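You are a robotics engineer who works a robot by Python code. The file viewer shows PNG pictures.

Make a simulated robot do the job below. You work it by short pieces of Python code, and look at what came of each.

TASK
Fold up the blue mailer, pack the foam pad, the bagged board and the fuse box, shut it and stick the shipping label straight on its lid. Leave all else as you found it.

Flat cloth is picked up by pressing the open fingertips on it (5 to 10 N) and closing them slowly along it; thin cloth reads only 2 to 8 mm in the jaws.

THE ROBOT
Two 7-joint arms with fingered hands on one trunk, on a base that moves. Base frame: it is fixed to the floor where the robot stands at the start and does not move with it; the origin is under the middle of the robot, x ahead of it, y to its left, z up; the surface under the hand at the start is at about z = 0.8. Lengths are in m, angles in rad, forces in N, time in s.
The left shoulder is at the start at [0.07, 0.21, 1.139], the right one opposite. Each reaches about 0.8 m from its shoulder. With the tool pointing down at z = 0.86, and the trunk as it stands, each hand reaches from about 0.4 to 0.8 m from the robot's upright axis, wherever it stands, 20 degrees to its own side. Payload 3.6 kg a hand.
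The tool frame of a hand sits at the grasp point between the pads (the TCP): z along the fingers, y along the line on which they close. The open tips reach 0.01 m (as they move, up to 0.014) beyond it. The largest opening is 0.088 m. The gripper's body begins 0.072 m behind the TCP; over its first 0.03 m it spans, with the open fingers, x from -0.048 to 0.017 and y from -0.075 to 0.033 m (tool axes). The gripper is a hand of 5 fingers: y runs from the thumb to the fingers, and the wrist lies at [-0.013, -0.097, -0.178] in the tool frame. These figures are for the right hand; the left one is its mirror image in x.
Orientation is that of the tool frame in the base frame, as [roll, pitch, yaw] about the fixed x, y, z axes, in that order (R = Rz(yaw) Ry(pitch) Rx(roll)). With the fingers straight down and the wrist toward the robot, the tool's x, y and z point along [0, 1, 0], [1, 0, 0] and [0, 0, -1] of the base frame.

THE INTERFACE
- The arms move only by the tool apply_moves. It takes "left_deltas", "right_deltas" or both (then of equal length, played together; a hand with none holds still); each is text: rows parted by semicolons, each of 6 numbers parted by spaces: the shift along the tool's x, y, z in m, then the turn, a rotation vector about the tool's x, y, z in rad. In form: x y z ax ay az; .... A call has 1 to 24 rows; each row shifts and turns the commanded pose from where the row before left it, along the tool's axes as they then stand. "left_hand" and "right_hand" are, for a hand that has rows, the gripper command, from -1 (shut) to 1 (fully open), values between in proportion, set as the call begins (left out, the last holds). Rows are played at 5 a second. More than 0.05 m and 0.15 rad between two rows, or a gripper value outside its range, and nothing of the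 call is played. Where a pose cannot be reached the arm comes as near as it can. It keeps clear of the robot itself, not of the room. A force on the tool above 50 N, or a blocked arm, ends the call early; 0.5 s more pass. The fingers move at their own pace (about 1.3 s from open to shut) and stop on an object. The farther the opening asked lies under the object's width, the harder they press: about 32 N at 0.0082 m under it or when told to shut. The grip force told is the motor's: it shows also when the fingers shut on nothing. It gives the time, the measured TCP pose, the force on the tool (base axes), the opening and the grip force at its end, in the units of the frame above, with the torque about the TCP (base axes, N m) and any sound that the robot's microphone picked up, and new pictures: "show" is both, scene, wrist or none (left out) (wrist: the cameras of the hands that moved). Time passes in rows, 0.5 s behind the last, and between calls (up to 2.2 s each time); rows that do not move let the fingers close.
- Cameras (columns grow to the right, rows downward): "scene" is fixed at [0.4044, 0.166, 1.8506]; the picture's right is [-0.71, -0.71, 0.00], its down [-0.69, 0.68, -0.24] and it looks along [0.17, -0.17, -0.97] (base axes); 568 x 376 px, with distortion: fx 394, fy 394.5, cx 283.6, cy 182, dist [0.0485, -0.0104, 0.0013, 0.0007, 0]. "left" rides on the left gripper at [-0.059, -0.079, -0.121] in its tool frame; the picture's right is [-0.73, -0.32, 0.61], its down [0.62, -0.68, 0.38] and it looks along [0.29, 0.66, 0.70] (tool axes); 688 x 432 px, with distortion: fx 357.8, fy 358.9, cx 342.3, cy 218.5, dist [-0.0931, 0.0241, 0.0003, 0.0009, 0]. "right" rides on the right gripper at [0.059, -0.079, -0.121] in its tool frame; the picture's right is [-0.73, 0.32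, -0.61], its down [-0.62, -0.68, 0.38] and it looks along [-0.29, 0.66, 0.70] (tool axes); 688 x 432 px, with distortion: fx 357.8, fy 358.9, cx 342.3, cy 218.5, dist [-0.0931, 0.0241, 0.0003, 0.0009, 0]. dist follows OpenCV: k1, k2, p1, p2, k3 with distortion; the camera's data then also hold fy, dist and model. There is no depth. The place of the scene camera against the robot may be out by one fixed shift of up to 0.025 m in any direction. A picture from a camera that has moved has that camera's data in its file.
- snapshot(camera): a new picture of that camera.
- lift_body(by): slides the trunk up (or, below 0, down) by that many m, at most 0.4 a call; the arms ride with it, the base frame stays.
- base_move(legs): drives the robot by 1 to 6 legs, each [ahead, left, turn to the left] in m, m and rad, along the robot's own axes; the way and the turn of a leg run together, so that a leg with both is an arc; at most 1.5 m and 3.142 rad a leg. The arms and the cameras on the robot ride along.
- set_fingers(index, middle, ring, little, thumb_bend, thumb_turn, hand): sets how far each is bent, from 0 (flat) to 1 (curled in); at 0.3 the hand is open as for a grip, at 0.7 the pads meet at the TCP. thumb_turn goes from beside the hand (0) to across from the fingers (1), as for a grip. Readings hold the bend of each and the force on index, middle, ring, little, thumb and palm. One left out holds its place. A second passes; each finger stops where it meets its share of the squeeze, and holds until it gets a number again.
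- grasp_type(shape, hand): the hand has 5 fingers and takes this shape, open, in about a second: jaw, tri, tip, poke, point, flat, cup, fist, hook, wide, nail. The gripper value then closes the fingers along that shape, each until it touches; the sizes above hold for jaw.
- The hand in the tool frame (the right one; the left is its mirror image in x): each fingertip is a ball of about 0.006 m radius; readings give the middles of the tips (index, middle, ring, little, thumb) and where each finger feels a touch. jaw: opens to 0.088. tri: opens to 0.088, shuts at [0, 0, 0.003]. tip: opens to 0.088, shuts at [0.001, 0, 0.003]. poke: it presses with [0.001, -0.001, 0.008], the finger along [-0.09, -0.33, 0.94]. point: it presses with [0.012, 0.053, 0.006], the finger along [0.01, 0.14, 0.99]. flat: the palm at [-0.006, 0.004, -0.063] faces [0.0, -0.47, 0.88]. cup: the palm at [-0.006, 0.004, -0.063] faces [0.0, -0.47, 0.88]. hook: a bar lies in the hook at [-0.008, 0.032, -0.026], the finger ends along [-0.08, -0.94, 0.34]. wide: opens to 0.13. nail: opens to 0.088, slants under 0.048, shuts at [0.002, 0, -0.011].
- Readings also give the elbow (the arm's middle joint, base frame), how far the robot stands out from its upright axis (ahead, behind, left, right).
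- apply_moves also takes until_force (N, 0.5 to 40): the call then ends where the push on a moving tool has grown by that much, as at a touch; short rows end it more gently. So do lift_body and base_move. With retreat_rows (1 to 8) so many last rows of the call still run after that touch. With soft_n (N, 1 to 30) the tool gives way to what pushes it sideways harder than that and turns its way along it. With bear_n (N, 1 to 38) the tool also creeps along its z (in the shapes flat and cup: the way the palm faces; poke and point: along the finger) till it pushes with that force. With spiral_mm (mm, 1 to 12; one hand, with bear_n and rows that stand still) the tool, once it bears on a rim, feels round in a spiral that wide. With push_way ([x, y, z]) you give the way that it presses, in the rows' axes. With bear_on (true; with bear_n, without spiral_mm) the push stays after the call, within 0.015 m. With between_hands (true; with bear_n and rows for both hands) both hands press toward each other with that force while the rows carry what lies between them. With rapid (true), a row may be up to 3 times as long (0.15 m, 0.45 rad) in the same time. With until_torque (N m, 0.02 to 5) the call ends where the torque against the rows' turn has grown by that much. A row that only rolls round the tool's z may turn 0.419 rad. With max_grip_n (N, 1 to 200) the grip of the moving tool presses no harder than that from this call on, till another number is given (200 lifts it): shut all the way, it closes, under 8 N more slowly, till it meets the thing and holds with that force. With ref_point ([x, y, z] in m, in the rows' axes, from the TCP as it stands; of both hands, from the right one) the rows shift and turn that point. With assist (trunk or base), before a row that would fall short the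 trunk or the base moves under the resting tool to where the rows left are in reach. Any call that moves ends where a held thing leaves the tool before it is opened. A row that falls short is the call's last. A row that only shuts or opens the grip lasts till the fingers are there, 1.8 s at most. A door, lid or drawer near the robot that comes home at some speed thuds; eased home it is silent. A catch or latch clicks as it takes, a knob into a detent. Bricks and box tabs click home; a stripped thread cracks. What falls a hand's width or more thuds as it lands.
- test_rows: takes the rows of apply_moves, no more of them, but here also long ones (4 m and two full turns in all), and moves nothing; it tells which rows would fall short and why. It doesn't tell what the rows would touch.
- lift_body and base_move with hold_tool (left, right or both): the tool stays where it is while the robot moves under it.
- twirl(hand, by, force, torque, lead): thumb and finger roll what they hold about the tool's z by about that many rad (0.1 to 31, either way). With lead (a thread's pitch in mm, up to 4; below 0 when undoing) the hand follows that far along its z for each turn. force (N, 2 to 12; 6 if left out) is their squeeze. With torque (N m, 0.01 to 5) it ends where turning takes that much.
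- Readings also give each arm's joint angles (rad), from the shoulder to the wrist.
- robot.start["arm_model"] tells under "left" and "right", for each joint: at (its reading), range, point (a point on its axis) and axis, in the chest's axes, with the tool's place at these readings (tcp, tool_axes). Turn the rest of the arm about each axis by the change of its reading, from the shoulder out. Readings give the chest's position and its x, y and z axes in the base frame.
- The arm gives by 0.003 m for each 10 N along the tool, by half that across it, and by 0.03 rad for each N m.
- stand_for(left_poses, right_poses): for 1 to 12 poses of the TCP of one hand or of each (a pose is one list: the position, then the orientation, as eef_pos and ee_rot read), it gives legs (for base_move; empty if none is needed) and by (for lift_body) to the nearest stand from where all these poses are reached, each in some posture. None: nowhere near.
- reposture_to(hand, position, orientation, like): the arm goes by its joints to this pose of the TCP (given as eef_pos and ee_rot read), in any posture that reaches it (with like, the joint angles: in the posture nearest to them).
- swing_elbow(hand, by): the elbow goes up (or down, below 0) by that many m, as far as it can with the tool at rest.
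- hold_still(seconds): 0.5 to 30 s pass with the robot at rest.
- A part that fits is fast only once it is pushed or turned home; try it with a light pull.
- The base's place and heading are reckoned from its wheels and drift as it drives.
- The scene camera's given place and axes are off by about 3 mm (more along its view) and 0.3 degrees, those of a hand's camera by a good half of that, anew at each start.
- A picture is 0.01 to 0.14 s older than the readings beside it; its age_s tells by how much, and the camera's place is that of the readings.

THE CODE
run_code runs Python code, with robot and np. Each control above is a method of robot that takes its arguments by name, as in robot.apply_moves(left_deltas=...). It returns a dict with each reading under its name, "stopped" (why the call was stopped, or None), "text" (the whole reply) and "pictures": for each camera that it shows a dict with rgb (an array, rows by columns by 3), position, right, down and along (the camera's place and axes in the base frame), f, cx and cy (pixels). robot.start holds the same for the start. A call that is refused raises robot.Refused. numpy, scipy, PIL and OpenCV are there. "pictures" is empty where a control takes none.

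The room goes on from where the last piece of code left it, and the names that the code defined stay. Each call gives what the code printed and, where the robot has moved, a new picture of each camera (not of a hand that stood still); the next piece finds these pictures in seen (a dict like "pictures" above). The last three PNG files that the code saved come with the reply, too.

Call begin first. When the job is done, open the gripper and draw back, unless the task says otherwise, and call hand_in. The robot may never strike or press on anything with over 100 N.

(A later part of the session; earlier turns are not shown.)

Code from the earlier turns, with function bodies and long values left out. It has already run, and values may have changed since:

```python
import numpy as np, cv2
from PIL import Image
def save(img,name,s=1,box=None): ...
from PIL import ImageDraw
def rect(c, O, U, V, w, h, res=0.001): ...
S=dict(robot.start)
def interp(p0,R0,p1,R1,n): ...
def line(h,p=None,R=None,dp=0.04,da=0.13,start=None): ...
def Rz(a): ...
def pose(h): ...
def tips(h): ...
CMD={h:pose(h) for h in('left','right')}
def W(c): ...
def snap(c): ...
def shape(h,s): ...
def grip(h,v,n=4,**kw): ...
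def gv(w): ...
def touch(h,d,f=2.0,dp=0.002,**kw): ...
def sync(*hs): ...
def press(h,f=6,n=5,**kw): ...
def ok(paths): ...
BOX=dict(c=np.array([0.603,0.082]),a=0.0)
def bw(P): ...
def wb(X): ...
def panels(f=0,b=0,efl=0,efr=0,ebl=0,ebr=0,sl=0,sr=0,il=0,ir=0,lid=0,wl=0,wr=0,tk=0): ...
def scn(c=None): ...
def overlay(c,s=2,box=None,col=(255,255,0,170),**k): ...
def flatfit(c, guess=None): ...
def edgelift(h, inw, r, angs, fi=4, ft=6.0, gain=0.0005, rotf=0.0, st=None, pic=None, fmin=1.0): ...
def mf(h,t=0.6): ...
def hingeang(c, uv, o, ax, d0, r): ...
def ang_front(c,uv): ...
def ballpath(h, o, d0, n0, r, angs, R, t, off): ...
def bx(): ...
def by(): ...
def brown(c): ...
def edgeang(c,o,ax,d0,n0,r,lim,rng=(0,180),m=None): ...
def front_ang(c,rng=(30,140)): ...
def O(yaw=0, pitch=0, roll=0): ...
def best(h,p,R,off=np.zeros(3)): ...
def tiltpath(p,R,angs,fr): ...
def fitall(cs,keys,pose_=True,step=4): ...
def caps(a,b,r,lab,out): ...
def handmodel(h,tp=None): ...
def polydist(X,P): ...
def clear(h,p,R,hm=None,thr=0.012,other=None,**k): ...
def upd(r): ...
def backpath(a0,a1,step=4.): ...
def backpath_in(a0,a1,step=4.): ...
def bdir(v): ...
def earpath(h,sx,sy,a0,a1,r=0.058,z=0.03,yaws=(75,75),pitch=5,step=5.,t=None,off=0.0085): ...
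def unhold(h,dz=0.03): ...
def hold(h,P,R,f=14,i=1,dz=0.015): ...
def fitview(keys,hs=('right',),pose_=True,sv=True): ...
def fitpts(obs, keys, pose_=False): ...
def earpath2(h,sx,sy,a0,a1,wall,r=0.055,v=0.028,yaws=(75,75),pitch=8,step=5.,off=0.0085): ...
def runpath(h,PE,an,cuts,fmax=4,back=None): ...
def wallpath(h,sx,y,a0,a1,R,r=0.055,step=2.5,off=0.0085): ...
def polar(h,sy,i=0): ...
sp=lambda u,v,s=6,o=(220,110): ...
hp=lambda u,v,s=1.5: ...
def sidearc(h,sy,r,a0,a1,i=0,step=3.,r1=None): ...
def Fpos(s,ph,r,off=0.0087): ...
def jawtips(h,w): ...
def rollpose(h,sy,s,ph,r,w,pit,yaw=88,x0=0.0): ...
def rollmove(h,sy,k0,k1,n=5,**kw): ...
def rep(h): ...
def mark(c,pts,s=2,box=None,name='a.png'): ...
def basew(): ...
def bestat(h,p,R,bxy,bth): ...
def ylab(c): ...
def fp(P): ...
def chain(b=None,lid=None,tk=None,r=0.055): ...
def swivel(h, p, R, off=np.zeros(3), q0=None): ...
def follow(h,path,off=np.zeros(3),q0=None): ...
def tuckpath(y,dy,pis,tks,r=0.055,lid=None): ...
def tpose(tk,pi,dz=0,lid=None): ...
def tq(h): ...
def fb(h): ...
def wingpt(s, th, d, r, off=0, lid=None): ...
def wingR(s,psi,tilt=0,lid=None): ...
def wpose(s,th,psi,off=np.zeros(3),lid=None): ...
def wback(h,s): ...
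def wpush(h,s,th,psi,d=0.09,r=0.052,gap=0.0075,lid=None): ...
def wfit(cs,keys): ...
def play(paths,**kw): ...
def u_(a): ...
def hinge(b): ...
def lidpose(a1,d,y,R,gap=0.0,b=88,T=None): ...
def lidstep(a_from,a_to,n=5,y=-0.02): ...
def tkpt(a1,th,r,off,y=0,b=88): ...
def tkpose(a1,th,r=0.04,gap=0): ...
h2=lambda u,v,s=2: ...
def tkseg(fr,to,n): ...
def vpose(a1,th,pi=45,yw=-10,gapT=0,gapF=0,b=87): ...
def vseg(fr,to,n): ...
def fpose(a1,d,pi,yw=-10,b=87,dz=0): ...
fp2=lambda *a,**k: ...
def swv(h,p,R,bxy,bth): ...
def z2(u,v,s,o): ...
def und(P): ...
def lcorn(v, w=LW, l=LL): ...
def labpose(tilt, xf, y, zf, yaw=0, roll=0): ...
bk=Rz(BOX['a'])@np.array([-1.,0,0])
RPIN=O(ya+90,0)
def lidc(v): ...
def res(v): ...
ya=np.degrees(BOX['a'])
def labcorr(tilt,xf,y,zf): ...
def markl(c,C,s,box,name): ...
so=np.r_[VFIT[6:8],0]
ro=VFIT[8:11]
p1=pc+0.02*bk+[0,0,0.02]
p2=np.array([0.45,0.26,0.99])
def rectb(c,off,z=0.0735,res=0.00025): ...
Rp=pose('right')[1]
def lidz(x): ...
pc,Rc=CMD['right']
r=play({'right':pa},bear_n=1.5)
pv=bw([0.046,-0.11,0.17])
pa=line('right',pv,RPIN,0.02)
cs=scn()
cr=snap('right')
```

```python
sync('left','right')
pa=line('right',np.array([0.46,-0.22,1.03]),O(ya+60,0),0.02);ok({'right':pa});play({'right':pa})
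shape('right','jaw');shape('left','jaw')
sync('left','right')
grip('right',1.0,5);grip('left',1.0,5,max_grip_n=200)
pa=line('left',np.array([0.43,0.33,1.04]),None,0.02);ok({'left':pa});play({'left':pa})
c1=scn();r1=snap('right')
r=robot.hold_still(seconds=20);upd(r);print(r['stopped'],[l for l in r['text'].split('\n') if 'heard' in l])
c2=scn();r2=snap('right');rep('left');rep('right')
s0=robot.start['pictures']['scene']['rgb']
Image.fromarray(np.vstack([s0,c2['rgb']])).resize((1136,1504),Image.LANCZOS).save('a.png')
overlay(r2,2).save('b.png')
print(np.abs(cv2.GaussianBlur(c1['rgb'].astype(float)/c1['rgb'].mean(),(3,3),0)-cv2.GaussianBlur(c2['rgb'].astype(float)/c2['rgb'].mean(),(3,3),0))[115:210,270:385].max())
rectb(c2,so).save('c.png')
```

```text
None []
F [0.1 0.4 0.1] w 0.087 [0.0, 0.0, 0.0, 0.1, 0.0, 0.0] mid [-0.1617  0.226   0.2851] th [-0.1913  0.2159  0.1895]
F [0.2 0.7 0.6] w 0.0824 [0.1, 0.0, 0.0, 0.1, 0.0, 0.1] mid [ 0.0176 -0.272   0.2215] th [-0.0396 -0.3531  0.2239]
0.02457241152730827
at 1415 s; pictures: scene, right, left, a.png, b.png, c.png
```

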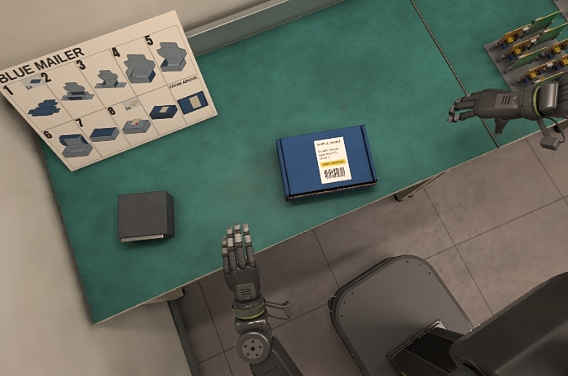

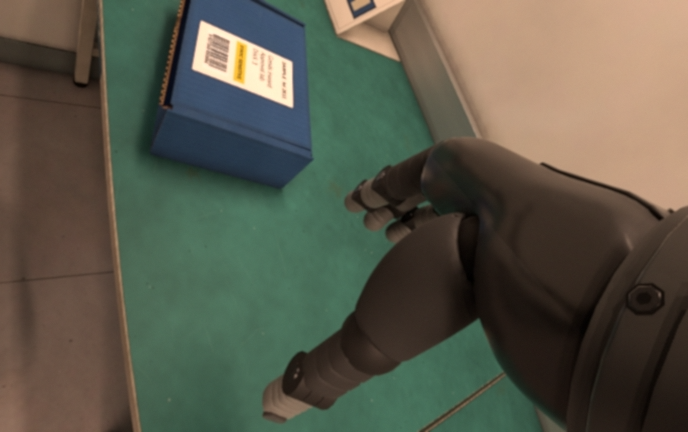

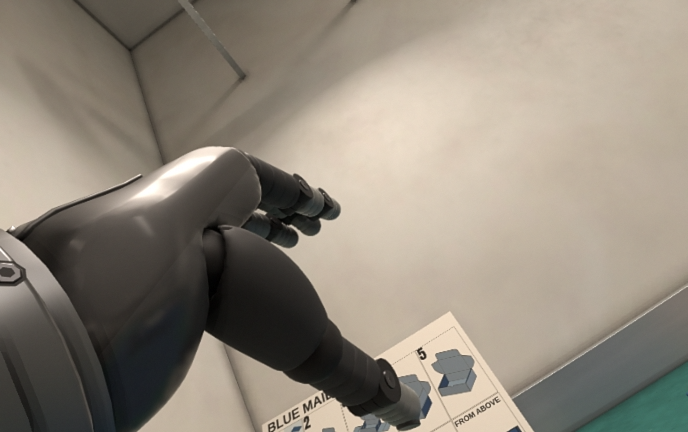

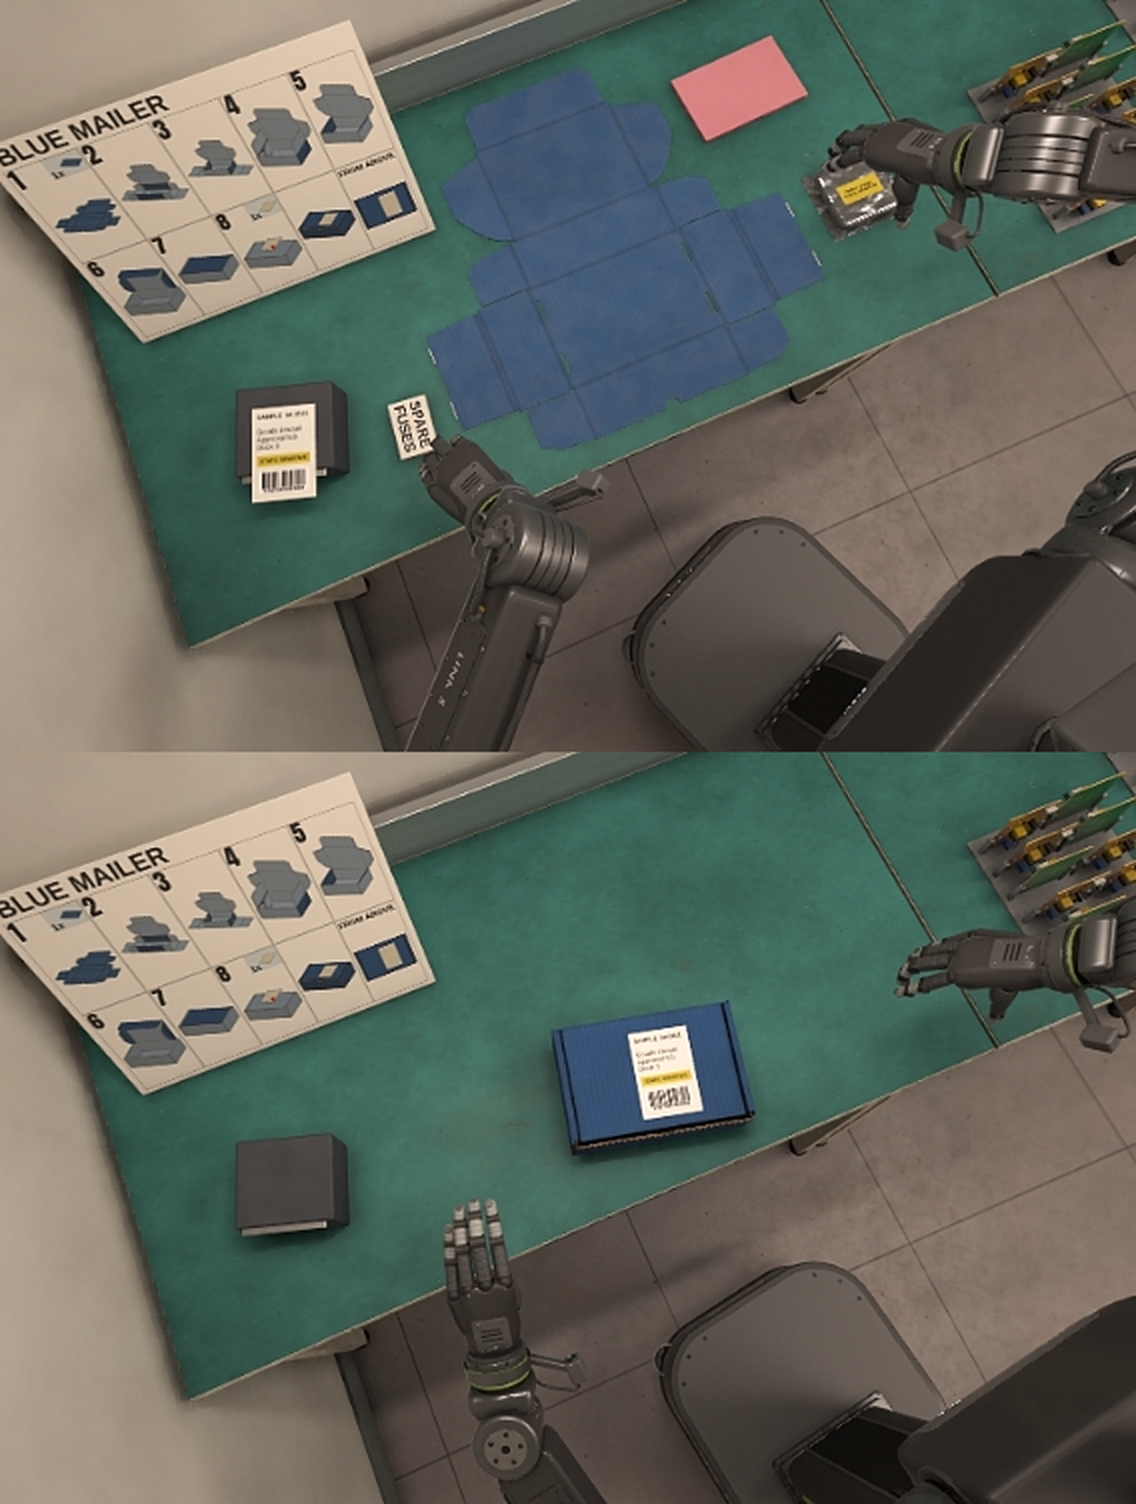

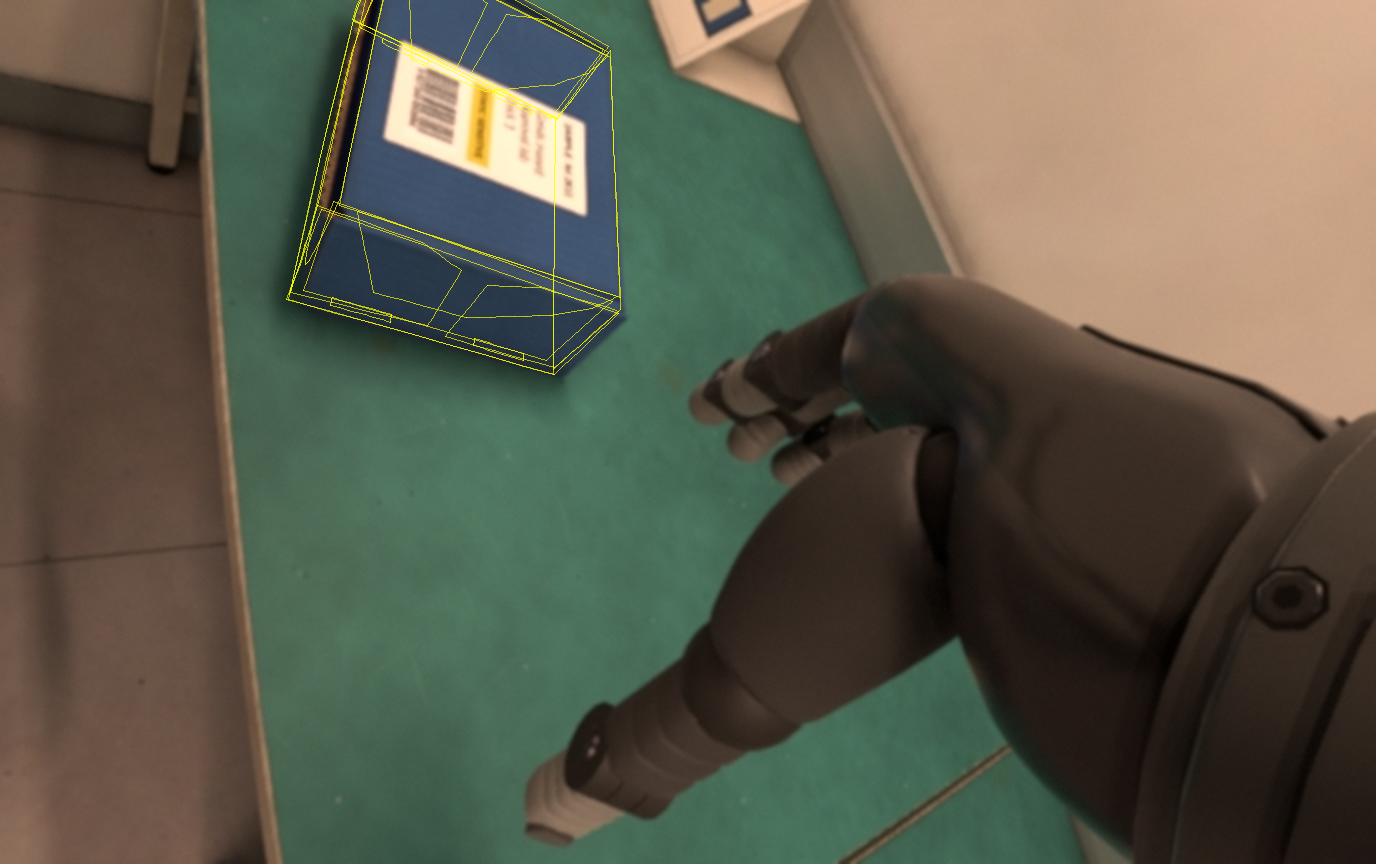

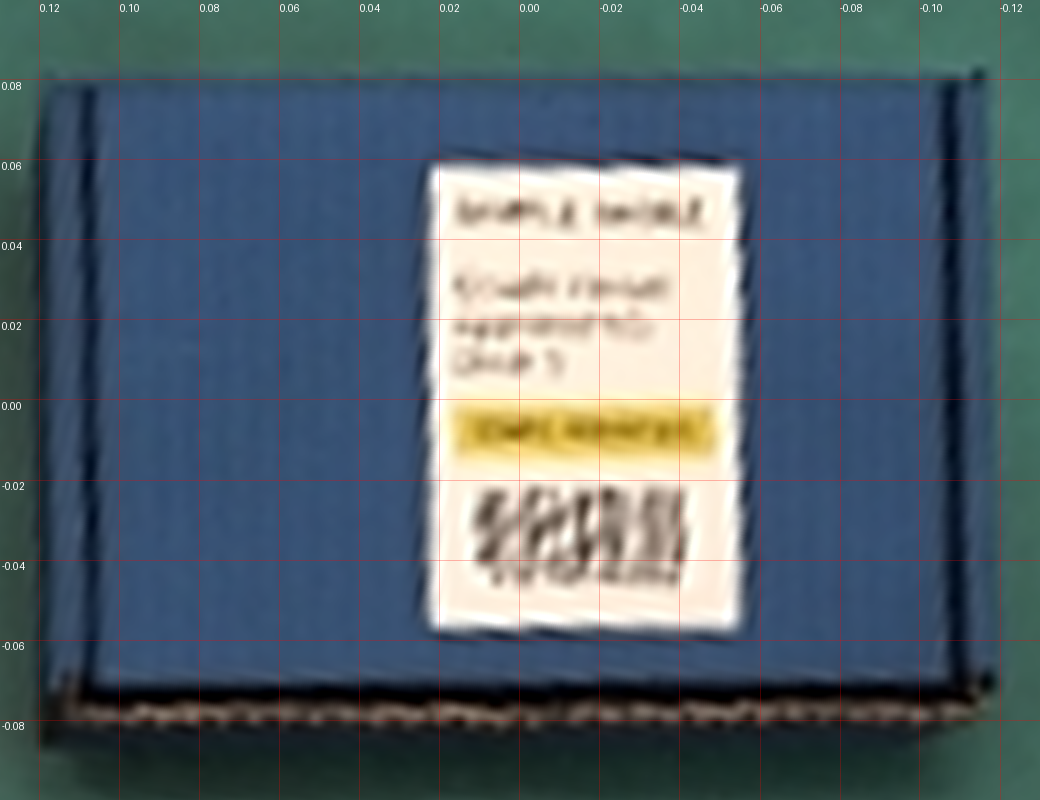

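Request:
hand_in()

```text
Handed in.
```

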